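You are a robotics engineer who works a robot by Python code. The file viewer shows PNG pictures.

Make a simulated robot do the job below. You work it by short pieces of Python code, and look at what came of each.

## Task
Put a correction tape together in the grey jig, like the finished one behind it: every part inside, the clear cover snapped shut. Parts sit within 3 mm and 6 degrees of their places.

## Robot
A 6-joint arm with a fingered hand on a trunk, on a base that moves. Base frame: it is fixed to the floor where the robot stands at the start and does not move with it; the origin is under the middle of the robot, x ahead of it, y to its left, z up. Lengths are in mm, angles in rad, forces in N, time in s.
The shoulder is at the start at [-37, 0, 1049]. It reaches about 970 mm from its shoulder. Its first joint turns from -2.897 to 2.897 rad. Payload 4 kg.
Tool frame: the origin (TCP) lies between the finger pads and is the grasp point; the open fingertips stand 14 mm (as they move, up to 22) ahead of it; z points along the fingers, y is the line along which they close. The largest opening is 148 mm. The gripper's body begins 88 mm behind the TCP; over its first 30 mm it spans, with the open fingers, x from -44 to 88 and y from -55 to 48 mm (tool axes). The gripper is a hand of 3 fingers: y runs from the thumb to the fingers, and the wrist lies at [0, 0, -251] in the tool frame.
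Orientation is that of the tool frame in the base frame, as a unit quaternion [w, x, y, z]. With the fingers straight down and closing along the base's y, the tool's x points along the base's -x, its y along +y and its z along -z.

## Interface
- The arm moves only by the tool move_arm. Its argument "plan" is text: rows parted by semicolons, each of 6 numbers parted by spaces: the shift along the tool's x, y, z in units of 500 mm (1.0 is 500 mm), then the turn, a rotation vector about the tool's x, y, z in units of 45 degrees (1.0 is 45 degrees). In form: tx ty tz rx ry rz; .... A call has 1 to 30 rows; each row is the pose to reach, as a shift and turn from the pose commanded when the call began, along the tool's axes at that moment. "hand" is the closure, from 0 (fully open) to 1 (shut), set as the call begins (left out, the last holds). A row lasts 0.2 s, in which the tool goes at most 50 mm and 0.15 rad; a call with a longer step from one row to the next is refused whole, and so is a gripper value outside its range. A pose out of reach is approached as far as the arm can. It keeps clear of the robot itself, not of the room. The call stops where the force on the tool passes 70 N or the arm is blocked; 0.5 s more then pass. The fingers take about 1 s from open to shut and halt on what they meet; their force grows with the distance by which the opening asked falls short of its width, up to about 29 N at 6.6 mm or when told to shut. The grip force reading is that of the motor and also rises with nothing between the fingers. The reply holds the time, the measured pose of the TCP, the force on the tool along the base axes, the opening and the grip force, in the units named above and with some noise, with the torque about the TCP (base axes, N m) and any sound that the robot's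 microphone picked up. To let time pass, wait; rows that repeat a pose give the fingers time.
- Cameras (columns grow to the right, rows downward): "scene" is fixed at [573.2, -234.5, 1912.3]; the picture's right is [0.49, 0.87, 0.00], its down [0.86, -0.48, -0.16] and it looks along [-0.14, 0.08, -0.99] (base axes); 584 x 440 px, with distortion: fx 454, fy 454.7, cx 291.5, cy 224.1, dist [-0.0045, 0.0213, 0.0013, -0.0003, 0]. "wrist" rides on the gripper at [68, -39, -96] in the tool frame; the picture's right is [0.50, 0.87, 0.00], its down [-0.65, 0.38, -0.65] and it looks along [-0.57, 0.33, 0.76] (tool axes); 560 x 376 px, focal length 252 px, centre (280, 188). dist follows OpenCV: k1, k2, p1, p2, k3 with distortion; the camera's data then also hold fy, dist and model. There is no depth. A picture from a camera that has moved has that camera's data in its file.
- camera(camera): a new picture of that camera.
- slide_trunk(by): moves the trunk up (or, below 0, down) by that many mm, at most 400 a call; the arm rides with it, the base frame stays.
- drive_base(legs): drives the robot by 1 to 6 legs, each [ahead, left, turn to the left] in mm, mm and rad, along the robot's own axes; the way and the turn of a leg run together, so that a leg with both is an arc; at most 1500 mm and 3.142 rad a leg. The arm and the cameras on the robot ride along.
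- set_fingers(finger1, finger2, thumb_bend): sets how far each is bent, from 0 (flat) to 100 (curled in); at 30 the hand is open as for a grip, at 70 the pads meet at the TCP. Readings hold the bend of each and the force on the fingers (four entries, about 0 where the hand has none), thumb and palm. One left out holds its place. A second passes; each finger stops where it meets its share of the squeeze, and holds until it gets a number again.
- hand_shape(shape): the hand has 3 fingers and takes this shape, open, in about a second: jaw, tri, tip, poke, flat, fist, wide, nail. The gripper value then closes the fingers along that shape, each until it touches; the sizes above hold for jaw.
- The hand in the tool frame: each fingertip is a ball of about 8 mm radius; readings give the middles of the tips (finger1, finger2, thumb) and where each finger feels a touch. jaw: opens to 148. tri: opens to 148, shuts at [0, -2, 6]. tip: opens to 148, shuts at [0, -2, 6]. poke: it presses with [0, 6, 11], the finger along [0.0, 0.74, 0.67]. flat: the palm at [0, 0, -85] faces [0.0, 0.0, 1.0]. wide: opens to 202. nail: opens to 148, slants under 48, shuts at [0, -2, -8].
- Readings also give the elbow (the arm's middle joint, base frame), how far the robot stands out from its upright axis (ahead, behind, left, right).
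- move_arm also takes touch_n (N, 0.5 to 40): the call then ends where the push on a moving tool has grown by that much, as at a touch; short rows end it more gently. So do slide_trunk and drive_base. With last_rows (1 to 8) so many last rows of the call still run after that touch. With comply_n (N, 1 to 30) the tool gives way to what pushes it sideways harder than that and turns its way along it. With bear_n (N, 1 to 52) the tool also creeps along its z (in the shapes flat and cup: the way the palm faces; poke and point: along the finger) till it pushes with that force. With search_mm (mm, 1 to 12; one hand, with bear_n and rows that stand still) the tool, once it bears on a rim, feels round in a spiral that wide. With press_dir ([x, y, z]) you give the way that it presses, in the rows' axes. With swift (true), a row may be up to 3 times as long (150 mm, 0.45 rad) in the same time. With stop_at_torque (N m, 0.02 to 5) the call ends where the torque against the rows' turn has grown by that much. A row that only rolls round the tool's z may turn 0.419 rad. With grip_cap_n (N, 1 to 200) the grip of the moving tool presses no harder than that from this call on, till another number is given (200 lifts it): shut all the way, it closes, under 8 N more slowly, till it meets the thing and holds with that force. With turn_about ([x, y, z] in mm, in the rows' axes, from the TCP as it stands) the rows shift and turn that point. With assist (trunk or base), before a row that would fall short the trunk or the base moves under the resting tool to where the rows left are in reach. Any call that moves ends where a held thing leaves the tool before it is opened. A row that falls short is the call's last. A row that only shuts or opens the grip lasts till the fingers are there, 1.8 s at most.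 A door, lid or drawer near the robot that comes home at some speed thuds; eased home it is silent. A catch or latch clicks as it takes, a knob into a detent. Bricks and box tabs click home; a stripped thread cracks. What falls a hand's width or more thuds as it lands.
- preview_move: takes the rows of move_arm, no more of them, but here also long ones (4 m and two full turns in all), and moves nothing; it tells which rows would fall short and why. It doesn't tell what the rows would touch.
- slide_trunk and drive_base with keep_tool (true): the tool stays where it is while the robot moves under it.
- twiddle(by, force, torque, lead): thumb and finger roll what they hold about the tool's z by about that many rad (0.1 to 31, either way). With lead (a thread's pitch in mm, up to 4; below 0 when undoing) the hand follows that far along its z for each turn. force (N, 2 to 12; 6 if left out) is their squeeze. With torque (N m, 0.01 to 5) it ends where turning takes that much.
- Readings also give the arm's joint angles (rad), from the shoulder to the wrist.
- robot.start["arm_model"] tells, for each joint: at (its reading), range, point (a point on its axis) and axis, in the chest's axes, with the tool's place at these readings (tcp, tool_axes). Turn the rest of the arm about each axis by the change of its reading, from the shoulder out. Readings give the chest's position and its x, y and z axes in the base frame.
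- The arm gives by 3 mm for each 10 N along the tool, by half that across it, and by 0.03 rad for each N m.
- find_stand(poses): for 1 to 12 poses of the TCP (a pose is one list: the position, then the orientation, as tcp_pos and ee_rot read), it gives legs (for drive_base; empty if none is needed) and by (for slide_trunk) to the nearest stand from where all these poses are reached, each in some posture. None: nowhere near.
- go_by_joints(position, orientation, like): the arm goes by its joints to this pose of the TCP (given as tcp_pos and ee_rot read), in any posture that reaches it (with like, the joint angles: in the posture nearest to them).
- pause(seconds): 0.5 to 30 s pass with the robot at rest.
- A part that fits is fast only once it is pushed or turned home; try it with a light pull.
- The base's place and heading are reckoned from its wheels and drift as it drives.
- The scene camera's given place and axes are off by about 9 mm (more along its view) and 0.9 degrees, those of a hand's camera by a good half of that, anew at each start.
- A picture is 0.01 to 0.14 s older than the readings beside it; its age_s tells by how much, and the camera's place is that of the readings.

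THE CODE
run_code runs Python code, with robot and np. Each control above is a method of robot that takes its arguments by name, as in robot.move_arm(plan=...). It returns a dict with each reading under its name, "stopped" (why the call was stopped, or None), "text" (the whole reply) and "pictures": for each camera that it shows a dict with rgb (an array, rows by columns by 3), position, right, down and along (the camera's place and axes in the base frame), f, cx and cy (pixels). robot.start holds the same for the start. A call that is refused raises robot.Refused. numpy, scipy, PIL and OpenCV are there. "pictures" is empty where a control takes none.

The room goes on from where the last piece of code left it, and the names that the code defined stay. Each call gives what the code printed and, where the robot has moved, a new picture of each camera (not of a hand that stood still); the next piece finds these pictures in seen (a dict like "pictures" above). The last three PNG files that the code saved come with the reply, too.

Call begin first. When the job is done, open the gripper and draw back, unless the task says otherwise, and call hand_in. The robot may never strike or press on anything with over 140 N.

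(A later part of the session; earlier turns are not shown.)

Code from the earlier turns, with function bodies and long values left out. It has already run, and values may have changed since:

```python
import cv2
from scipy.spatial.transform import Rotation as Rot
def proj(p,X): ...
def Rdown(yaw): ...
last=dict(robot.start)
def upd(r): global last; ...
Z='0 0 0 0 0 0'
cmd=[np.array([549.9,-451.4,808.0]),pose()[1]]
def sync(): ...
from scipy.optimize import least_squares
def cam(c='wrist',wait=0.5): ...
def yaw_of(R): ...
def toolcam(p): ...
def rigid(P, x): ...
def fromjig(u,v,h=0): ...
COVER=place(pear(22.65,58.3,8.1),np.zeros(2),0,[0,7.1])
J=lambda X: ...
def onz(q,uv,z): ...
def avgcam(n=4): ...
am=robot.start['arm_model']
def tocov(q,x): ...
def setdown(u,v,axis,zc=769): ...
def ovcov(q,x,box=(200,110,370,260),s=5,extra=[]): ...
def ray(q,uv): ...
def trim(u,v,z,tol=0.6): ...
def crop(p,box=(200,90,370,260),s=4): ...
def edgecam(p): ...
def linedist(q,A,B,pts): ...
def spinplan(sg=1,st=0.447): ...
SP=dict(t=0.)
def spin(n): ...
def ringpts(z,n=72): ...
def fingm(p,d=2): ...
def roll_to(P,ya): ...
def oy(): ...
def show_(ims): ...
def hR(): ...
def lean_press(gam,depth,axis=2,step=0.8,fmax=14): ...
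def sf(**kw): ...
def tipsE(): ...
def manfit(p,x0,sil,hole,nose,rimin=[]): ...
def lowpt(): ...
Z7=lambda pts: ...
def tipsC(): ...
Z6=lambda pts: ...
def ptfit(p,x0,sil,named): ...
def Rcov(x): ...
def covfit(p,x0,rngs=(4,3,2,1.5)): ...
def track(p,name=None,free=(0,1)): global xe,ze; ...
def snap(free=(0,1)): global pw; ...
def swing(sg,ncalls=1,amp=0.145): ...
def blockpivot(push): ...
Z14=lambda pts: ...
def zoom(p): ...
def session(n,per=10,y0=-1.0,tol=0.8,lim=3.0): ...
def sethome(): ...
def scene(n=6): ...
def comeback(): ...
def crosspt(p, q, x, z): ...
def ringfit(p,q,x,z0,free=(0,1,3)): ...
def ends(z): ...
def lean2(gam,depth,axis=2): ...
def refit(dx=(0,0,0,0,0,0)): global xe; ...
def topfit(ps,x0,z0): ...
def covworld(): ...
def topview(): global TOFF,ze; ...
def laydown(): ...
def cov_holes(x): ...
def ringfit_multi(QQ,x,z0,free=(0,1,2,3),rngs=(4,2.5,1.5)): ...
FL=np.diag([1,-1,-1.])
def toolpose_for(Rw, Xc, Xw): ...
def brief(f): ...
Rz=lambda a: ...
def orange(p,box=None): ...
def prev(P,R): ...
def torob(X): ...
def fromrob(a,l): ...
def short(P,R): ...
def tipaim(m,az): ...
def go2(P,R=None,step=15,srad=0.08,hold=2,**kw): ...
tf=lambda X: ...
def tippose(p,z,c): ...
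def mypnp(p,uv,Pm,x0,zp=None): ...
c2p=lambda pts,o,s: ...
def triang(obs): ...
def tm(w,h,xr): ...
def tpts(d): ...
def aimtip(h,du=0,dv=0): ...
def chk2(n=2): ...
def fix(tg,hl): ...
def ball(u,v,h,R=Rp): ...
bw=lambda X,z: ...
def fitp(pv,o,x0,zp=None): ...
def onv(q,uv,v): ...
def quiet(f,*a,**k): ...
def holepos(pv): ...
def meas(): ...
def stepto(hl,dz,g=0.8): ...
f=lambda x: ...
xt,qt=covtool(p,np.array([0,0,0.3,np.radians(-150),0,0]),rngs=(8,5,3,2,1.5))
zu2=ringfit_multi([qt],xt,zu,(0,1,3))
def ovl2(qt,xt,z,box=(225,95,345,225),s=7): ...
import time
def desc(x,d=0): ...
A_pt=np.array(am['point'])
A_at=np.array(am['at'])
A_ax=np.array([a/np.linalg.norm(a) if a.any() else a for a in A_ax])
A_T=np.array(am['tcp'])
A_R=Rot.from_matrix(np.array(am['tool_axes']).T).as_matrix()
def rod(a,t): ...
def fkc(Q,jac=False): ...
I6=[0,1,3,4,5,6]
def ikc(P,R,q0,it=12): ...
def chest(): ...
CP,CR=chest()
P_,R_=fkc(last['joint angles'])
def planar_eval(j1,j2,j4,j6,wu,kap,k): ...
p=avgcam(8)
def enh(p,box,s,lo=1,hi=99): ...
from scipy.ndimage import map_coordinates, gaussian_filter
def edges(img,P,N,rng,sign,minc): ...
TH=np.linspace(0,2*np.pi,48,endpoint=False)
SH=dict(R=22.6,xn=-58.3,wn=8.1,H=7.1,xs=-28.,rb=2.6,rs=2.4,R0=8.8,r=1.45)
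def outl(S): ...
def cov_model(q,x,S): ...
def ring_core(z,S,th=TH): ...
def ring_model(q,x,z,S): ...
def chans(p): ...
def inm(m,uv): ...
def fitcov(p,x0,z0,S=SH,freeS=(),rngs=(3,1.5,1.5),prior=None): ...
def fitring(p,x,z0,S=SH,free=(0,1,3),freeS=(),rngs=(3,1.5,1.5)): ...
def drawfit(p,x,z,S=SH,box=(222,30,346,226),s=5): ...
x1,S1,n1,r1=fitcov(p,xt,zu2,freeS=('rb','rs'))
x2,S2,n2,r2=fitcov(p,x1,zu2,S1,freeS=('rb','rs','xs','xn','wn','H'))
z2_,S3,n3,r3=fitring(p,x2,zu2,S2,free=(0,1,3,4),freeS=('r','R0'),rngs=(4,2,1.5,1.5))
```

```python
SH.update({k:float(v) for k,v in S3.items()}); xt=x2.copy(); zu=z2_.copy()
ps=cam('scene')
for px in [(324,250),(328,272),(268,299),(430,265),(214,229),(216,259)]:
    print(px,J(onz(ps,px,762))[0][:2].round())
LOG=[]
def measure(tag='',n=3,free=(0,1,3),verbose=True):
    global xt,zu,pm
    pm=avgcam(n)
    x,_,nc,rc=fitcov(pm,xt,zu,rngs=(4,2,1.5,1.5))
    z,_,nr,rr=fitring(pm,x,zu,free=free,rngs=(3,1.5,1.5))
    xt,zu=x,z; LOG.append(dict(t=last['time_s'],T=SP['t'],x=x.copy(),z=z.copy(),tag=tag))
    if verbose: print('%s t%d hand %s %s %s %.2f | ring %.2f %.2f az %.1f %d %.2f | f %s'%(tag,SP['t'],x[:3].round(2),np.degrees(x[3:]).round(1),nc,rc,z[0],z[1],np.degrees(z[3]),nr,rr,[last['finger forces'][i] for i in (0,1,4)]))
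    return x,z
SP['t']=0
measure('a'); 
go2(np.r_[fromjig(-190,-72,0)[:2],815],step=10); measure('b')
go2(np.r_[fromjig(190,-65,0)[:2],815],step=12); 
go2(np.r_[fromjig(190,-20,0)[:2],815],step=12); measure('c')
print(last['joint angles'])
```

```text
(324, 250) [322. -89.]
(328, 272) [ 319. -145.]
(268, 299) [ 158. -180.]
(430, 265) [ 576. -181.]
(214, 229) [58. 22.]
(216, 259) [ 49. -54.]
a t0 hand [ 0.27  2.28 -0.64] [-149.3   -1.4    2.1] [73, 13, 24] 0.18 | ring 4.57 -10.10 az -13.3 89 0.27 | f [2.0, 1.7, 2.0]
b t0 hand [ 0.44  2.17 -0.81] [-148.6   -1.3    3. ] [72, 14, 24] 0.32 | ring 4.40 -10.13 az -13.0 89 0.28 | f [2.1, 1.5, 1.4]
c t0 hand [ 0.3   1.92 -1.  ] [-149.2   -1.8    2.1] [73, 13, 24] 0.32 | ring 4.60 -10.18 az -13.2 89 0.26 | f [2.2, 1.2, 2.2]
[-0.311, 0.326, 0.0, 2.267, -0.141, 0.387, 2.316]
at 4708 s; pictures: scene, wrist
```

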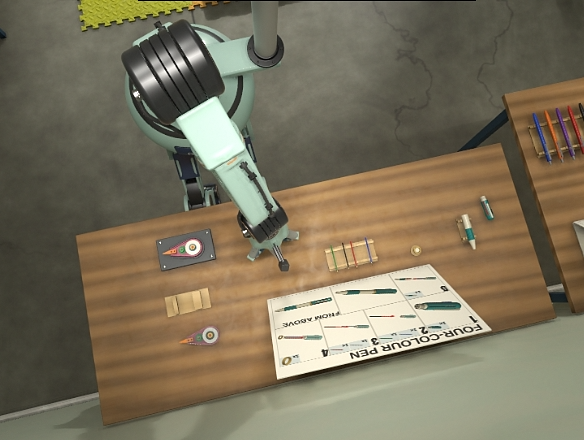

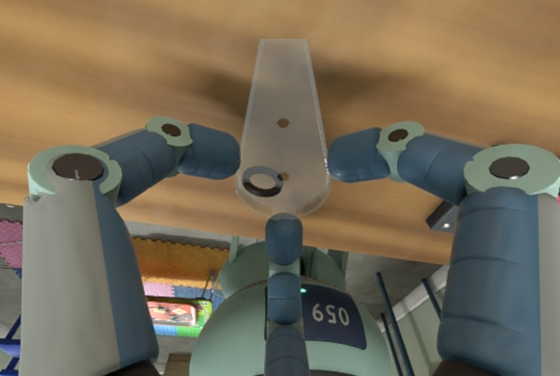

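```python
ps=cam('scene')
for z in (1000,1040,1080):
    a,b=onz(ps,(278,379),z)[0],onz(ps,(491,330),z)[0]; print(z,J(a).round(),J(b).round(),np.linalg.norm(a-b))
print(np.linalg.norm(onz(ps,(268,299),762)-onz(ps,(430,265),762)))
go2(np.r_[fromjig(170,-20,0)[:2],830],Rdown(-34),step=8,srad=0.08); measure('d')
print(last['joint angles'])
r=robot.slide_trunk(by=-65,keep_tool=True); upd(r); sync(); print(last['stopped'],last['tcp_pos'],last['joint angles'],last['chest position']); measure('e')
```

```text
1000 [ 158. -334. 1000.] [ 586. -330. 1000.] 427.5647948991127
1040 [ 161. -328. 1040.] [ 570. -324. 1040.] 408.8181196870504
1080 [ 164. -321. 1080.] [ 554. -318. 1080.] 390.07144447498797
417.7928887621152
d t0 hand [ 0.35  1.96 -1.14] [-148.9   -0.4    2.4] [73, 14, 24] 0.39 | ring 4.55 -10.16 az -13.9 89 0.30 | f [2.2, 1.2, 2.2]
[-0.258, 0.272, 0.0, 2.288, -0.112, 0.41, 0.661]
None [402.8, -230.1, 831.4] [-0.267, 0.103, 0.0, 2.257, -0.094, 0.59, 0.646] [5.0, -205.9, 1004.2]
e t0 hand [ 0.36  1.96 -1.14] [-149.    -0.4    2.3] [73, 14, 24] 0.37 | ring 4.57 -10.17 az -14.0 89 0.31 | f [2.2, 1.2, 2.2]
at 4715 s; pictures: scene, wrist
```

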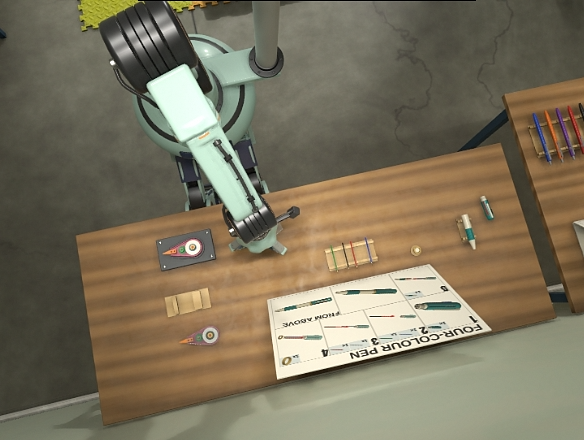

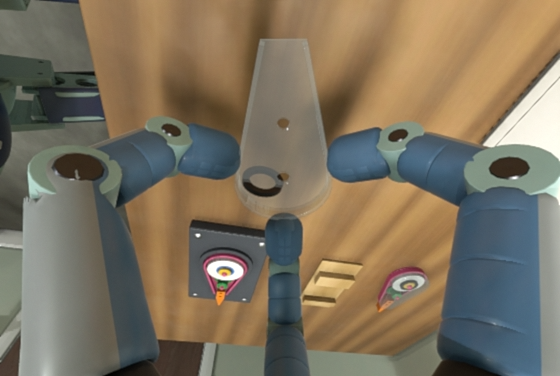

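```python
r=robot.slide_trunk(by=-75,keep_tool=True); upd(r); sync(); print(last['stopped'],last['tcp_pos'],last['joint angles'],last['chest position'],last['trunk travel left (down, up)'])
CP,CR=chest()
CFG=dict(j1=-0.22,j2=-0.17,kap=0.3,j6=1.29,k=4,step=0.447)
def poses(th,par,a,cfg=CFG):
    wu,j4,d1=par; th=np.asarray(th,float)
    q0=np.array([cfg['j1'],cfg['j2'],0,j4,0,cfg['j6'],0]); _,Rp,Jm=fkc(q0,True); yh=Jm[3:,1]; zp=Rp[:,2]
    zp=zp-(zp@yh)*yh; zp/=np.linalg.norm(zp); zt=np.sqrt(1-a[2]**2)*zp+a[2]*yh
    b=np.array([0,0,1.])-a[2]*a; b/=np.linalg.norm(b)
    R0=np.c_[yh,zp,np.cross(yh,zp)]@np.c_[a,b,np.cross(a,b)].T
    Q=q0+th[:,None]*np.array([d1,wu,0,cfg['kap']-wu,0,0,0]); P,R=fkc(Q); W=P-251*R[...,2]
    Rr=rod(yh,th)@R0
    Qg=Q.copy(); Qg[:,5]+=th*(1-cfg['kap']); Qg[:,6]=np.arctan2(*(Rp.T@R0)[[1,0],0])
    return W+251*Rr[...,2],Rr,Qg
def simswing(par,a,org,cfg=CFG,tau=0.15):
    k=cfg['k']; idx=np.arange(k+1)-k/2; P,R,Qg=poses(idx*cfg['step'],par,a,cfg)
    Pm=np.zeros((2*k+1,3)); Pm[::2]=P; Pm[1::2]=(P[1:]+P[:-1])/2
    Rm=poses((np.arange(2*k+1)/2-k/2)*cfg['step'],par,a,cfg); Q=ikc(Pm,Rm[1],Rm[2])
    Qc=np.vstack([Q,Q[-2:0:-1]]); n=len(Qc); t=np.arange(n*5)/5
    Qf=np.stack([np.interp(t,np.arange(n+1),np.r_[Qc[:,j],Qc[0,j]]) for j in range(7)],1)
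    w=2*np.pi*np.fft.rfftfreq(n*5,0.02); F=np.fft.rfft(Qf,axis=0)/(1+1j*w*tau)[:,None]
    Qa=np.fft.irfft(F,n*5,axis=0); Qd=np.fft.irfft(F*1j*w[:,None],n*5,axis=0); e=1e-3
    f=lambda Q:(lambda P,R:P+R@org)(*fkc(Q))
    H=(f(Qa+e*Qd)+f(Qa-e*Qd)-2*f(Qa))/e**2; _,Ra,Jm=fkc(Qa,True)
    om=np.einsum('nji,nj->ni',Ra,np.einsum('nij,nj->ni',Jm[:,3:],Qd[:,I6])); w2=(om**2).sum(1).mean()
    return -np.einsum('nji,nj->ni',Ra,H).mean(0)/w2,om.T@om/len(om),Q,Qa,Qd
def design(a,org,tgt,par0,cfg=CFG):
    s=least_squares(lambda p_:simswing(p_,a,org,cfg)[0]-tgt,par0,diff_step=1e-4,x_scale=[0.01,0.01,0.02]); return s.x,np.abs(s.fun).max()
def axis_tool(ac,x=None):
    x=xt if x is None else x; a=-(FL@Rcov(x)@ac); return a/np.linalg.norm(a)
def org_tool(o=(-18,0,3.5)): return FL@rigid(np.array([o],float),xt)[0]
a=axis_tool(np.array([22.5,-10.9,-2.85])); org=org_tool()
par,err=design(a,org,np.zeros(3),[0.82,2.03,0.01]); print(par,err)
d,Om,Q,Qa,Qd=simswing(par,a,org); print(np.trace(Om),a@Om@a,Q.min(0),Q.max(0),np.abs(Qd).max(0))
def clear(Qs):
    P,R=fkc(Qs); P=CP+P@CR.T; R=CR@R
    pts=np.array([[0,0,-251],[0,0,-136],[0,0,0]]); rad=np.array([75,90,60])
    X=J((P[:,None]+np.einsum('nij,kj->nki',R,pts)).reshape(-1,3)).reshape(len(P),3,3)
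    dcard=(X[...,2]-762-1.71*(-X[...,1]-180))/1.98-rad; return X,dcard.min(0),(X[...,2]-rad-760).min(0)
X,dc,dt=clear(Q); print(X[[0,4,8]].round(),dc,dt); print(clear(Qa)[1:])
```

```text
None [401.4, -228.5, 831.0] [-0.297, -0.113, 0.0, 2.21, -0.091, 0.826, 0.654] [15.7, -210.5, 925.2] [-71.0, 246.0]
[ 0.8   2.17 -0.34] 1.672330102982299e-08
3.1451604003339453 3.138223230542647 [-0.53 -0.89  0.    1.72 -0.08  0.68 -0.3 ] [0.09 0.55 0.   2.62 0.22 1.9  0.31] [0.83 1.77 0.   1.12 1.06 1.54 1.3 ]
[[[  69.  190. 1143.]
  [  79.  133. 1044.]
  [  90.   66.  926.]]

 [[ 145.  -25. 1111.]
  [ 133.   15. 1004.]
  [ 118.   62.  877.]]

 [[ 340. -133.  922.]
  [ 309.  -28.  887.]
  [ 273.   97.  846.]]] [ 46.71 104.75 207.06] [87.1 37.  25.5]
(array([ 85.57, 123.11, 207.55]), array([147.8,  73.7,  33.8]))
at 4717 s; pictures: scene, wrist
```

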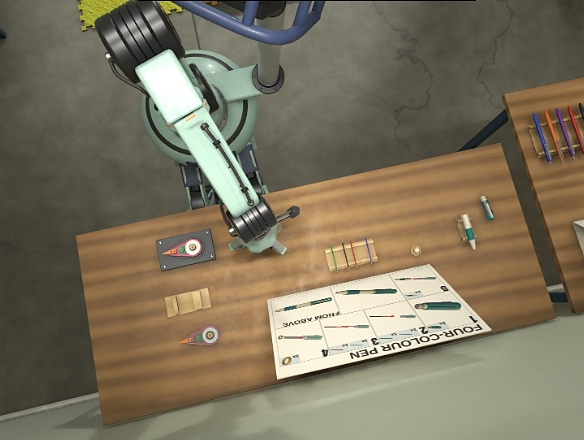

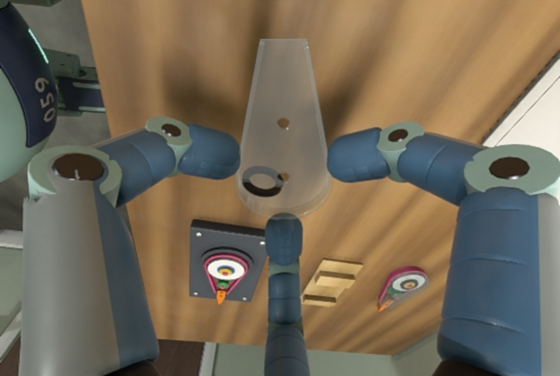

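```python
CFG=dict(j1=-0.2,j2=-0.2,kap=0.3,j6=1.3,k=4,step=0.447)
def poses(th,par,a,cfg=CFG):
    wu,j4,eps=par; th=np.asarray(th,float)
    q0=np.array([cfg['j1'],cfg['j2'],0,j4,0,cfg['j6'],0]); _,Rp,Jm=fkc(q0,True); yh=Jm[3:,1]; zp=Rp[:,2]
    zp=zp-(zp@yh)*yh; zp/=np.linalg.norm(zp)
    b=np.array([0,0,1.])-a[2]*a; b/=np.linalg.norm(b)
    R0=rod(np.cross(yh,zp),eps)@np.c_[yh,zp,np.cross(yh,zp)]@np.c_[a,b,np.cross(a,b)].T
    Q=q0+th[:,None]*np.array([0,wu,0,cfg['kap']-wu,0,0,0]); P,R=fkc(Q); W=P-251*R[...,2]
    Rr=R0@rod(a,th)
    Qg=Q.copy(); Qg[:,5]+=th*(1-cfg['kap']); Qg[:,6]=np.arctan2(*(Rp.T@R0)[[1,0],0])
    return W+251*Rr[...,2],Rr,Qg
for ac in ([22.5,-10.9,-2.85],[10,0,-2.85],[3,0,-3.5]):
    a=axis_tool(np.array(ac)); par,err=design(a,org,np.zeros(3),[0.82,2.03,0.0],CFG); 
    d,Om,Q,Qa,Qd=simswing(par,a,org,CFG); print(a,par,err,np.trace(Om),a@Om@a,'\n',Q.min(0),Q.max(0),np.abs(Qd).max(0))
    X,dc,dt=clear(Q); print(X[[0,4,8]].round().tolist(),dc,dt); print(clear(Qa)[1:])
```

```text
[ 0.99 -0.09 -0.07] [ 0.83  2.02 -0.1 ] 2.9908660999112714e-08 3.1463781042223053 3.1461874147407234 
 [-0.2  -0.94  0.    1.55 -0.02  0.68  0.01] [-0.2   0.54  0.    2.49  0.03  1.92  0.18] [0.02 1.82 0.   1.16 0.16 1.54 0.29]
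[[[89.0, 195.0, 1193.0], [107.0, 124.0, 1104.0], [128.0, 41.0, 998.0]], [[140.0, -42.0, 1167.0], [143.0, -17.0, 1055.0], [147.0, 12.0, 922.0]], [[189.0, -230.0, 957.0], [169.0, -130.0, 904.0], [146.0, -11.0, 842.0]]] [-19.75  25.4  126.5 ] [121.9  54.3  22.1]
(array([ 46.42,  68.68, 142.72]), array([191. , 101.7,  43.8]))
[ 0.83 -0.5  -0.24] [ 0.82  2.06 -0.31] 6.541994066091833e-09 3.1535172134681835 3.151811895875319 
 [-0.2  -0.93  0.    1.6  -0.06  0.71  0.28] [-0.19  0.53  0.    2.52  0.08  1.89  0.82] [0.05 1.8  0.   1.14 0.48 1.46 0.9 ]
[[[90.0, 194.0, 1182.0], [104.0, 129.0, 1088.0], [120.0, 52.0, 978.0]], [[139.0, -37.0, 1156.0], [147.0, -8.0, 1045.0], [156.0, 27.0, 914.0]], [[187.0, -221.0, 949.0], [164.0, -121.0, 897.0], [137.0, -3.0, 835.0]]] [-15.64  29.27 130.06] [114.3  47.1  15.3]
(array([ 48.9 ,  72.64, 148.34]), array([181.9,  93.8,  37.3]))
[ 0.59 -0.34 -0.73] [ 0.61  2.15 -0.73] 1.3554303554788529e-08 3.1581088798032475 3.15470439905608 
 [-0.2  -0.74  0.    1.88 -0.31  1.01 -0.06] [-0.19  0.34  0.    2.43 -0.09  1.61  1.27] [0.05 1.35 0.   0.68 0.69 0.8  1.88]
[[[101.0, 140.0, 1184.0], [82.0, 108.0, 1075.0], [60.0, 71.0, 946.0]], [[138.0, -23.0, 1126.0], [125.0, 13.0, 1017.0], [109.0, 56.0, 889.0]], [[171.0, -150.0, 973.0], [127.0, -69.0, 904.0], [75.0, 27.0, 823.0]]] [ 57.63  77.67 149.17] [137.8  54.    2.7]
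(array([103.57, 110.26, 166.06]), array([184.8,  88.1,  21.6]))
at 4717 s; pictures: none, as the robot has not moved
```

```python
CFG.update(j1=-0.17,j2=-0.36)
a=axis_tool(np.array([22.5,-10.9,-2.85])); par,err=design(a,org,np.zeros(3),[0.82,2.03,-0.1],CFG)
d,Om,Q,Qa,Qd=simswing(par,a,org,CFG); print(par,Q.min(0),Q.max(0))
X,dc,dt=clear(Q); print(X[[0,4,8]].round().tolist(),dc,dt); print(clear(Qa)[1:])
def wposes(th,par,a):
    P,R,_=poses(th,par,a,CFG); return CP+P@CR.T,CR@R
def rowsof(Ps,Rs):
    return [np.r_[cmd[1].T@(P-cmd[0])/500,Rot.from_matrix(cmd[1].T@R).as_rotvec()/(np.pi/4)] for P,R in zip(Ps,Rs)]
def plan_of(rows): return ';'.join(' '.join('%.6f'%v for v in r_) for r_ in rows)
Ps,Rs=wposes(np.array([0,-1,-2,-1,0,1,2,1,0])*0.447,par,a)
print(robot.preview_move(plan=plan_of(rowsof(Ps,Rs)))['text'][:400])
print(np.linalg.norm(np.diff(Ps,axis=0),axis=1),Rs[0][:,2],yaw_of(Rs[0]),Rs[5][:,2])
```

```text
[ 0.83  2.02 -0.1 ] [-0.17 -1.1   0.    1.55 -0.02  0.68  0.01] [-0.16  0.38  0.    2.49  0.03  1.92  0.18]
[[[79.0, 239.0, 1210.0], [96.0, 155.0, 1133.0], [116.0, 55.0, 1043.0]], [[121.0, -0.0, 1223.0], [127.0, 6.0, 1108.0], [135.0, 14.0, 973.0]], [[167.0, -221.0, 1046.0], [152.0, -129.0, 978.0], [135.0, -21.0, 897.0]]] [ 33.32  62.95 145.74] [210.9 127.8  77.3]
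(array([105.38, 110.45, 164.16]), array([273.2, 170.9,  97.7]))
every row is in reach
fingertips at the last pose, as now bent (base frame): [[379.0, -233.0, 980.0], [368.0, -282.0, 977.0], [329.0, -248.0, 980.0]]
[40.71 43.25 43.25 40.71 40.1  43.21 43.21 40.1 ] [-0.04  0.07 -1.  ] -12.220033234530742 [-0.46  0.11 -0.88]
at 4717 s; pictures: scene, wrist
```

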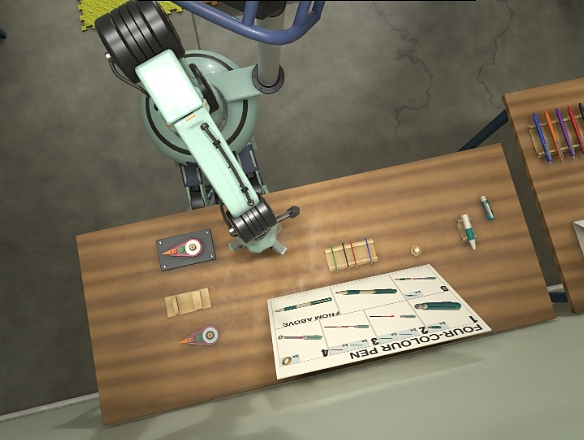

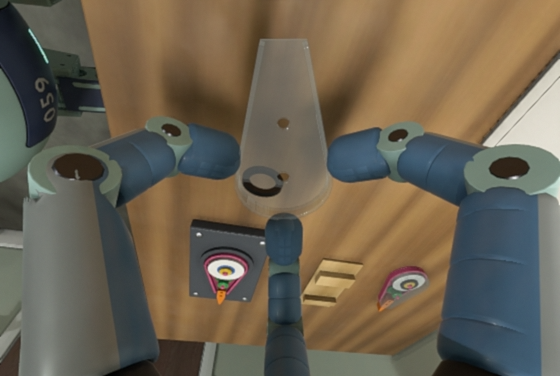

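```python
Pc,Rc=wposes([0.],par,a); Pc,Rc=Pc[0],Rc[0]
PHOTO=np.r_[fromjig(168,5,0)[:2],818],Rc.copy()
go2(*PHOTO,step=10,srad=0.06); measure('ph')
def exe(Ps,Rs,swift=True):
    rows=rowsof(Ps,Rs); t0=last['time_s']
    upd(robot.move_arm(plan=plan_of(rows),swift=swift))
    if last['stopped'] or 'short' in last['text'] or 'reach' in last['text']:
        print('!!',last['text'][:600]); sync(); return False
    cmd[0],cmd[1]=np.array(Ps[-1]),np.array(Rs[-1]); return True
go2(Pc,Rc,step=20); print(last['joint angles'],last['chest position'])
q0=np.array(last['joint angles']); dd=np.array([0,1,0,-1,0,0,0.])
P0=fkc(q0)[0]; ks=[1,2,1,0,-1,-2,-1,0]*2
Ps=[cmd[0]+CR@(fkc(q0+k*0.15*dd)[0]-P0) for k in ks]
t0=last['time_s']; ok=exe(Ps,[cmd[1]]*len(ks)); print(ok,last['time_s']-t0,last['joint angles'],last['chest position'],last['finger forces'])
go2(*PHOTO,step=20); measure('sw')
```

```text
ph t0 hand [ 0.39  2.   -1.01] [-148.9   -1.     2.8] [73, 14, 24] 0.38 | ring 4.55 -10.15 az -14.1 90 0.29 | f [2.2, 1.4, 2.3]
[-0.168, -0.356, 0.0, 2.021, 0.028, 1.295, 0.08] [15.8, -210.5, 925.2]
True 3.699999999999818 [-0.162, -0.351, 0.0, 2.019, 0.026, 1.3, 0.075] [15.4, -210.5, 925.2] [2.2, 1.4, 0.0, 0.0, 2.2, 0.0]
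sw t0 hand [ 0.45  2.01 -0.55] [-149.1   -0.9    2. ] [72, 14, 24] 0.35 | ring 4.54 -10.14 az -14.0 89 0.30 | f [2.2, 1.1, 2.3]
at 4728 s; pictures: scene, wrist
```

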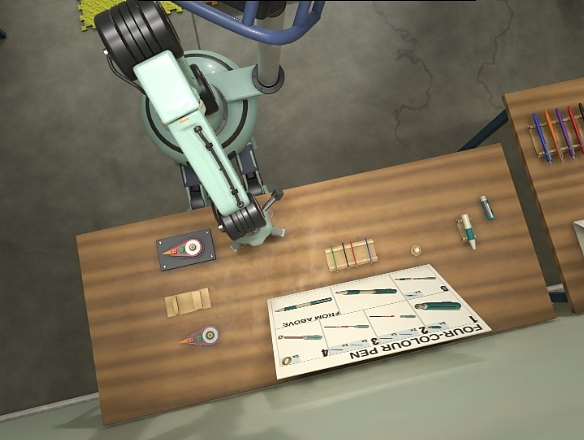

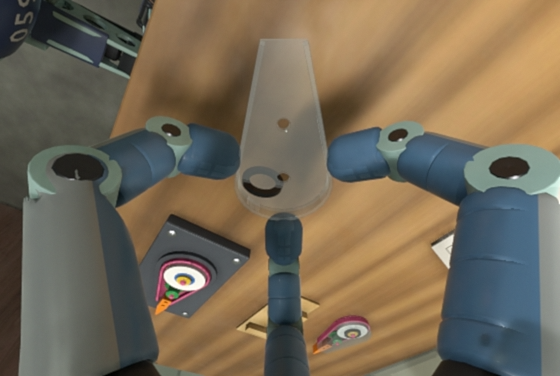

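```python
def sway(ncyc,stp=0.15):
    go2(Pc,Rc,step=30,hold=1)
    q0=np.array(last['joint angles']); P0=fkc(q0)[0]
    while ncyc>0:
        n=min(3,ncyc); ncyc-=n; ks=[1,2,1,0,-1,-2,-1,0]*n
        Ps=[Pc+CR@(fkc(q0+k*stp*dd)[0]-P0) for k in ks]
        if not exe(Ps,[Rc]*len(ks)): break
    go2(*PHOTO,step=30)
for i in range(3):
    sway(5); measure('sw'); print('    ',last['fingertips'],last.get('touch'))
    if xt[2]>2.3: break
show_([drawfit(pm,xt,zu,s=4)])
```

```text
sw t0 hand [0.51 2.16 0.79] [-149.6   -1.5    2.3] [71, 14, 24] 0.37 | ring 4.49 -10.19 az -14.1 89 0.31 | f [2.0, 1.1, 2.2]
     [[24.4, 13.8, -8.2], [-25.3, 12.7, -7.8], [0.8, -32.0, -7.9]] [[21.6, 8.7, -8.2], [-18.7, 9.3, -8.6], [1.9, -25.7, -6.7]]
sw t0 hand [0.54 2.22 2.31] [-149.8   -1.7    2.8] [71, 14, 24] 0.42 | ring 4.51 -10.15 az -14.1 89 0.30 | f [1.9, 1.1, 2.1]
     [[24.4, 13.8, -8.2], [-24.9, 12.9, -8.8], [0.8, -32.0, -7.9]] [[21.2, 8.7, -8.0], [-18.6, 9.2, -7.5], [2.1, -25.3, -5.8]]
at 4755 s; pictures: scene, wrist, s2.png
```

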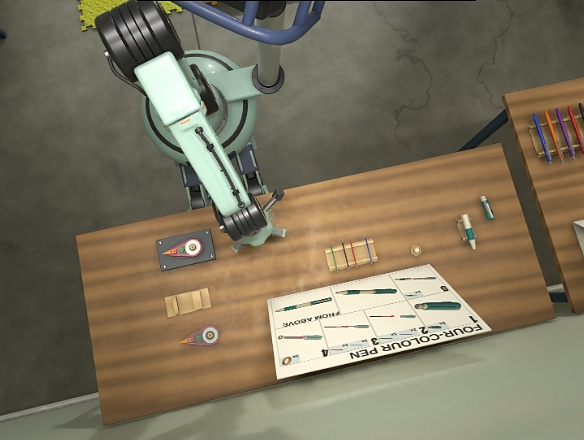

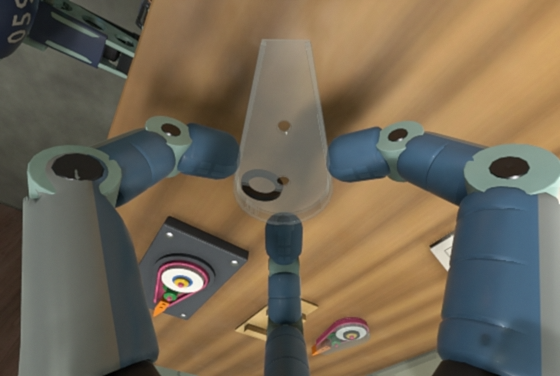

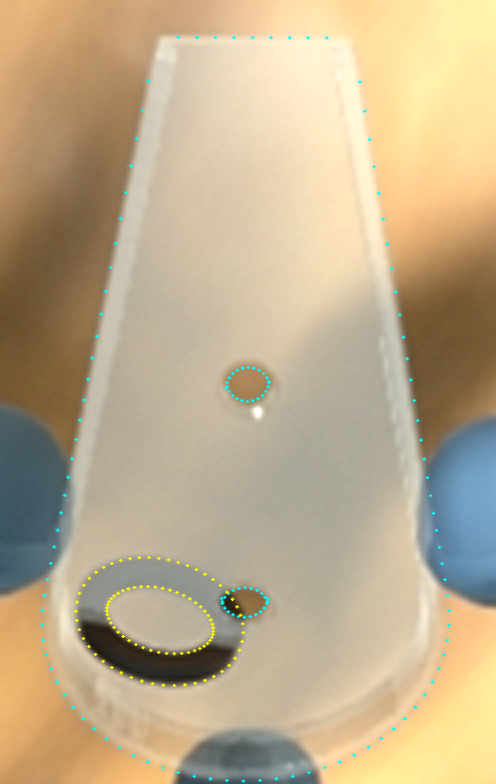

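```python
org=org_tool(); a=axis_tool(np.array([22.5,-10.9,-2.85])); par,err=design(a,org,np.zeros(3),par,CFG); print(par)
Pc,Rc=[v[0] for v in wposes([0.],par,a)]
go2(Pc,Rc,step=30,hold=1)
Ps,Rs=wposes(np.array([1,2,1,0,-1,-2,-1,0])*0.447,par,a)
t0=last['time_s']; ok=exe(Ps,Rs); print(ok,last['time_s']-t0,last['joint angles'],last['chest position'],last['finger forces'],last['ft_force'])
go2(*PHOTO,step=30); measure('s1')
```

```text
[ 0.82  2.02 -0.09]
True 2.399999999999636 [-0.162, -0.353, 0.0, 2.028, 0.024, 1.29, 0.063] [15.2, -210.5, 925.1] [1.8, 1.0, 0.0, 0.0, 1.9, 0.1] [-0.3, -0.3, 0.4]
s1 t0 hand [0.51 2.16 2.32] [-150.    -2.     2.8] [71, 14, 24] 0.42 | ring 4.52 -10.16 az -14.0 90 0.29 | f [1.9, 1.0, 1.9]
at 4761 s; pictures: scene, wrist
```

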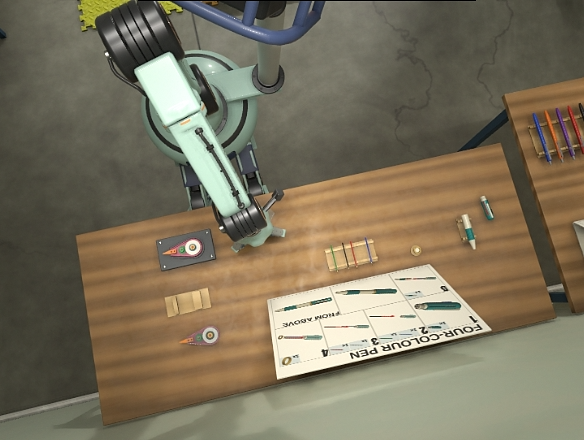

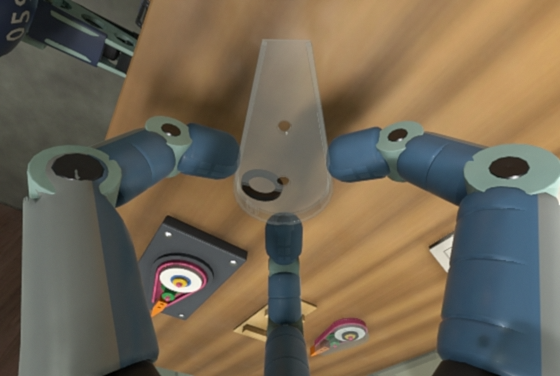

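```python
def burst(ncalls,par,a):
    # calls start and end at the middle or at the rear end of the swing, never at the end near the card
    P5,R5=wposes(np.arange(-2,3)*CFG['step'],par,a); cyc=[1,2,1,0,-1,-2,-1,0]
    go2(P5[2],R5[2],step=40,srad=0.13,hold=0); pos=7; ts=[]
    for c in range(ncalls):
        n=30
        while cyc[(pos+n)%8]>0 or (c==ncalls-1 and cyc[(pos+n)%8]!=0): n-=1
        ks=[cyc[(pos+i)%8]+2 for i in range(1,n+1)]; pos=(pos+n)%8; t0=last['time_s']
        ok=exe(P5[ks],R5[ks]); SP['t']+=n*0.2; ts.append((n,round(last['time_s']-t0,1)))
        ff=[last['finger forces'][i] for i in (0,1,4)]
        if not ok or min(ff)<0.35: print('halt',ff); ok=False; break
    go2(*PHOTO,step=40,srad=0.13)
    return ok,ts
w0=time.time()
print(burst(1,par,a)); measure('s')
print(burst(3,par,a)); measure('s')
print(time.time()-w0)
```

```text
(True, [(28, 7.6)])
s t5 hand [0.33 2.17 2.47] [-150.3   -2.1    2.8] [70, 14, 24] 0.38 | ring 4.55 -10.13 az -14.0 90 0.31 | f [1.6, 0.9, 1.6]
(True, [(30, 8.0), (30, 8.1), (28, 7.7)])
s t23 hand [0.46 3.56 3.31] [-151.5   -2.6    4. ] [67, 14, 24] 0.38 | ring 4.59 -10.07 az -14.2 90 0.29 | f [1.6, 0.9, 1.7]
25.13488531112671
at 4799 s; pictures: scene, wrist
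```

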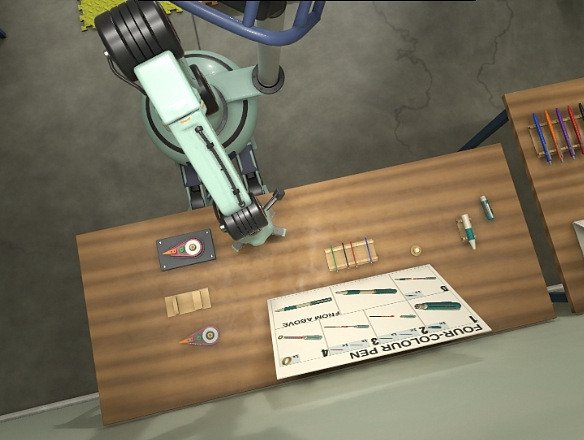

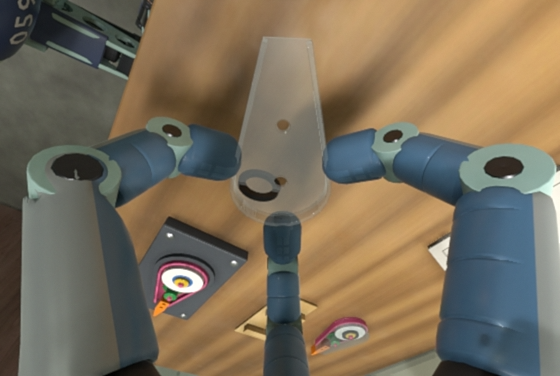

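```python
for tau in (0.15,0.12,0.08,0.04):
    d,Om,*_=simswing(par,a,org,CFG,tau); print(tau,(FL@d).round(1),np.trace(Om))
XREF=np.array([0.4,2.0,2.6]); BIAS=np.array([0,15,10.])
def retune(ac,gain=0.6,ncalls=3,lamc=0.02):
    global a,org,par
    want=np.clip((XREF-xt[:3])*gain/(ncalls*lamc),-25,25)
    a=axis_tool(np.array(ac,float)); org=org_tool()
    par,err=design(a,org,FL@(want-BIAS),par,CFG); return want
AC=[22.5,-10.9,-2.85]
for stp in (0.36,0.39,0.42):
    CFG['step']=stp; x_old=xt.copy(); want=retune(AC,ncalls=2)
    ok,ts=burst(2,par,a); print(stp,ts,par,want); measure('s'); print('   got',((xt-x_old)[:3]/(2*0.02)).round(0))
    if not ok: break
```

```text
0.15 [-0. -0. -0.] 3.146121535923243
0.12 [-0.4  0.1 -0.1] 3.507851153935023
0.08 [-1.   0.3 -0.3] 4.006913316675283
0.04 [-2.1  0.5 -0.7] 4.516244177841228
0.36 [(30, 6.8), (30, 6.4)] [ 0.78  1.86 -0.02] [ -0.94 -23.34 -10.64]
s t35 hand [0.74 2.2  2.64] [-151.7   -2.2    4.1] [68, 14, 24] 0.37 | ring 4.59 -10.03 az -14.1 90 0.30 | f [1.3, 0.8, 1.2]
   got [  7. -34. -17.]
0.39 [(30, 7.1), (30, 6.9)] [0.8  1.95 0.  ] [-5.15 -3.   -0.53]
s t47 hand [0.71 2.12 2.34] [-151.4   -2.4    4.2] [68, 14, 24] 0.35 | ring 4.59 -9.96 az -14.2 90 0.30 | f [0.9, 0.4, 0.9]
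   got [-1. -2. -7.]
halt [0.6, 0.3, 0.6]
0.42 [(30, 8.0), (30, 7.5)] [ 0.81  1.96 -0.  ] [-4.67 -1.8   3.89]
s t59 hand [0.12 2.19 2.22] [-150.8   -2.8    4.1] [67, 14, 24] 0.35 | ring 4.63 -9.84 az -13.9 90 0.29 | f [0.7, 0.3, 0.6]
   got [-15.   2.  -3.]
at 4854 s; pictures: scene, wrist
```

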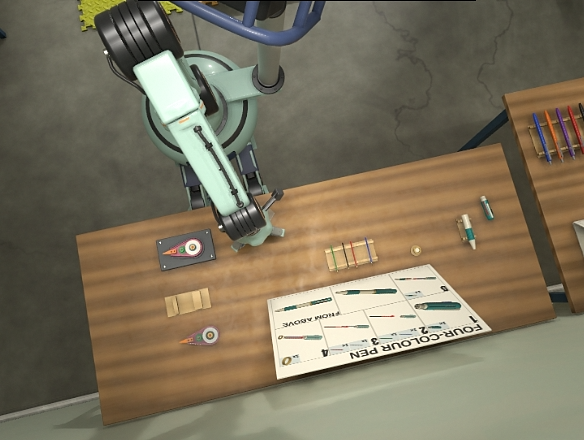

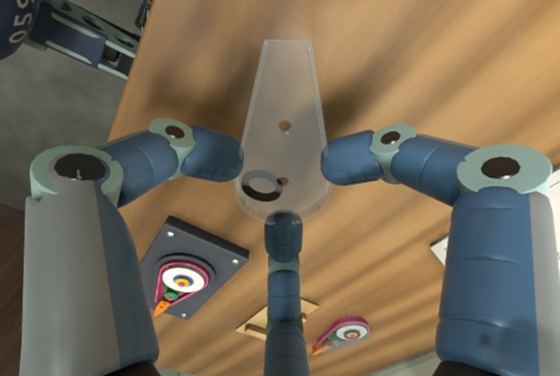

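```python
go2(np.r_[cmd[0][:2],782],Rdown(yaw_of(cmd[1])),step=8,srad=0.03)
for i in range(2):
    upd(robot.pause(seconds=1.0)); print(last['fingertips'],last['bend'],last['finger forces'],last.get('touch'),last['gripper_force'],last['gripper_width'])
measure('low')
show_([np.clip(crop(pm,(195,100,375,250),6)*1.6,0,255).astype(np.uint8)])
```

```text
[[23.5, 12.6, -8.8], [-23.2, 12.4, -8.6], [0.4, -29.9, -8.2]] [65.0, 65.0, 51.0] [0.5, 0.4, 0.0, 0.0, 0.7, 0.0] [[20.2, 9.2, -9.4], [-18.9, 9.6, -9.0], [1.7, -24.4, -8.3]] 3.3 43.4
[[23.5, 12.6, -8.8], [-23.2, 12.4, -8.6], [0.4, -29.9, -8.2]] [65.0, 65.0, 51.0] [0.7, 0.2, 0.0, 0.1, 0.6, 0.0] [[20.3, 8.9, -9.2], [-19.1, 10.7, -9.3], [1.3, -25.0, -8.4]] 3.0 43.4
low t59 hand [0.04 2.31 2.27] [-151.1   -3.7    3.9] [67, 14, 24] 0.32 | ring 4.76 -9.71 az -13.4 85 0.37 | f [0.6, 0.3, 0.6]
at 4858 s; pictures: scene, wrist, s3.png
```

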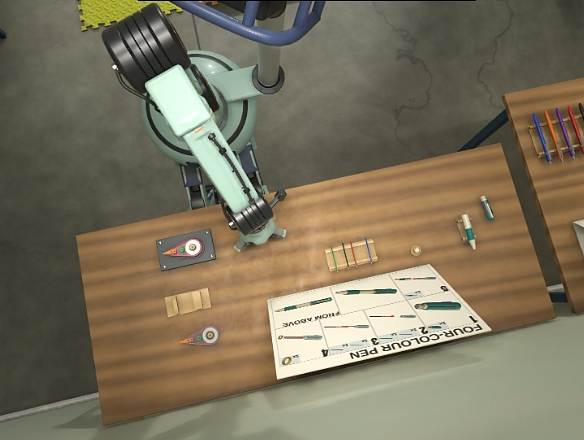

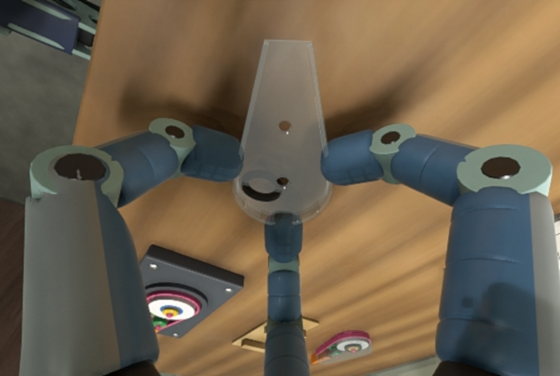

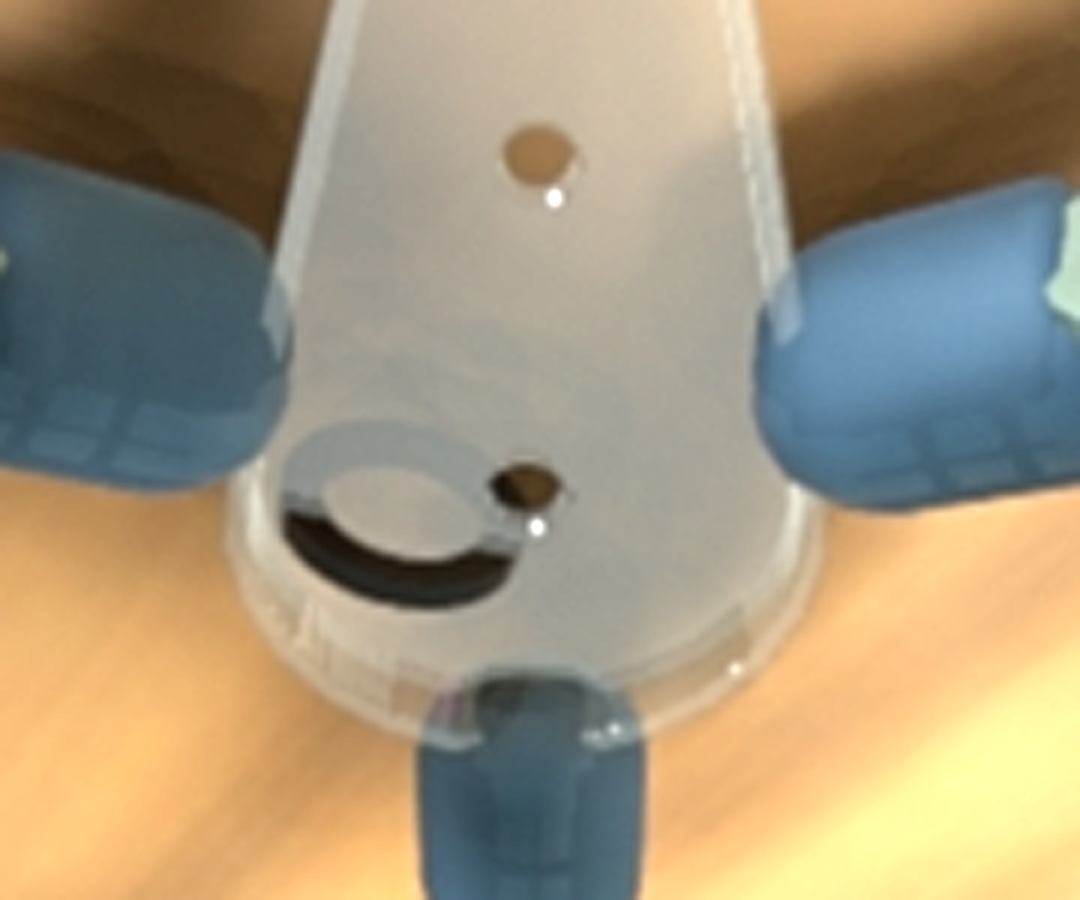

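```python
import inspect
def fr(tag=''):
    ft=np.array(last['fingertips']); c=np.array([xt[0],-xt[1]])
    print(tag,'w',last['gripper_width'],'F',last['gripper_force'],last['finger forces'],'bend',last['bend'],'r',np.linalg.norm(ft[:,:2]-c,axis=1).round(2),'z',ft[:,2],'touch',last.get('touch'))
upd(robot.pause(seconds=1)); fr('pause')
upd(robot.move_arm(plan=';'.join([Z]*5))); fr('still')
upd(robot.move_arm(plan=';'.join([Z]*5),grip_cap_n=3.5)); fr('3.5')
upd(robot.move_arm(plan=';'.join([Z]*5),grip_cap_n=4)); fr('4')
measure('cap4'); drawfit(pm,xt,zu)
```

```text
pause w 43.4 F 3.7 [0.7, 0.3, 0.0, 0.1, 0.7, 0.0] bend [65.0, 65.0, 51.0] r [27.79 27.51 27.6 ] z [-8.8 -8.6 -8.2] touch [[20.2, 9.2, -9.6], [-18.6, 10.1, -9.1], [0.1, -24.5, -8.1]]
still w 43.4 F 2.8 [0.7, 0.3, 0.1, 0.0, 0.6, 0.0] bend [65.0, 65.0, 51.0] r [27.79 27.51 27.6 ] z [-8.8 -8.6 -8.2] touch [[19.4, 9.5, -9.0], [-18.7, 9.5, -9.1], [0.9, -24.6, -8.1]]
3.5 w 43.7 F 3.6 [1.0, 0.8, 0.1, 0.0, 1.1, 0.0] bend [65.0, 66.0, 51.0] r [27.79 26.   27.6 ] z [-8.8 -8.7 -8.2] touch [[19.5, 8.8, -8.9], [-18.7, 9.0, -9.2], [1.4, -25.1, -8.0]]
4 w 43.5 F 4.0 [1.4, 0.7, 0.0, 0.0, 1.4, 0.1] bend [65.0, 66.0, 51.0] r [26.66 26.   27.6 ] z [ -8.3 -10.2  -8.2] touch [[21.0, 9.1, -8.7], [-19.3, 9.5, -8.9], [1.5, -25.8, -7.4]]
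cap4 t59 hand [0.09 2.57 2.59] [-150.7   -4.1    4.8] [67, 14, 24] 0.34 | ring 4.78 -9.68 az -13.2 87 0.44 | f [1.4, 0.6, 1.4]
at 4863 s; pictures: scene, wrist
```

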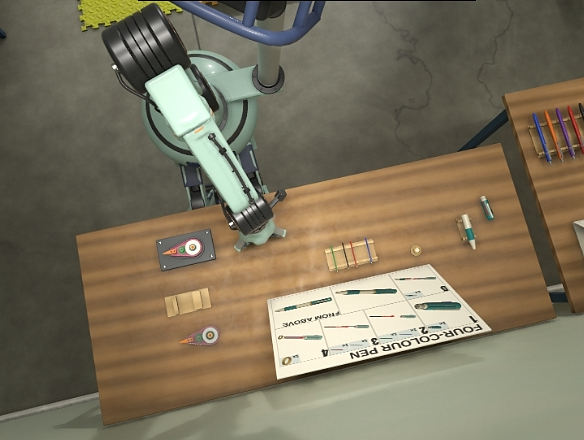

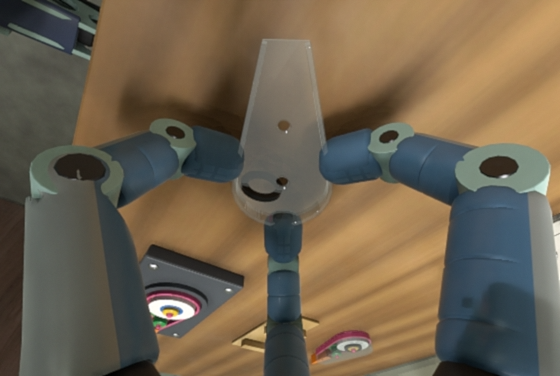

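```python
from PIL import Image
im=Image.fromarray(np.clip(pm['rgb'],0,255).astype(np.uint8)).crop((180,20,390,270)).resize((840,1000),Image.LANCZOS); im.save('grip.png')
print(AC,par,a,org,XREF,BIAS)
```

```text
[22.5, -10.9, -2.85] [ 0.81  1.96 -0.  ] [ 1.   -0.05 -0.04] [ 16.72 -10.85  -4.32] [0.4 2.  2.6] [ 0. 15. 10.]
at 4863 s; pictures: grip.png
```

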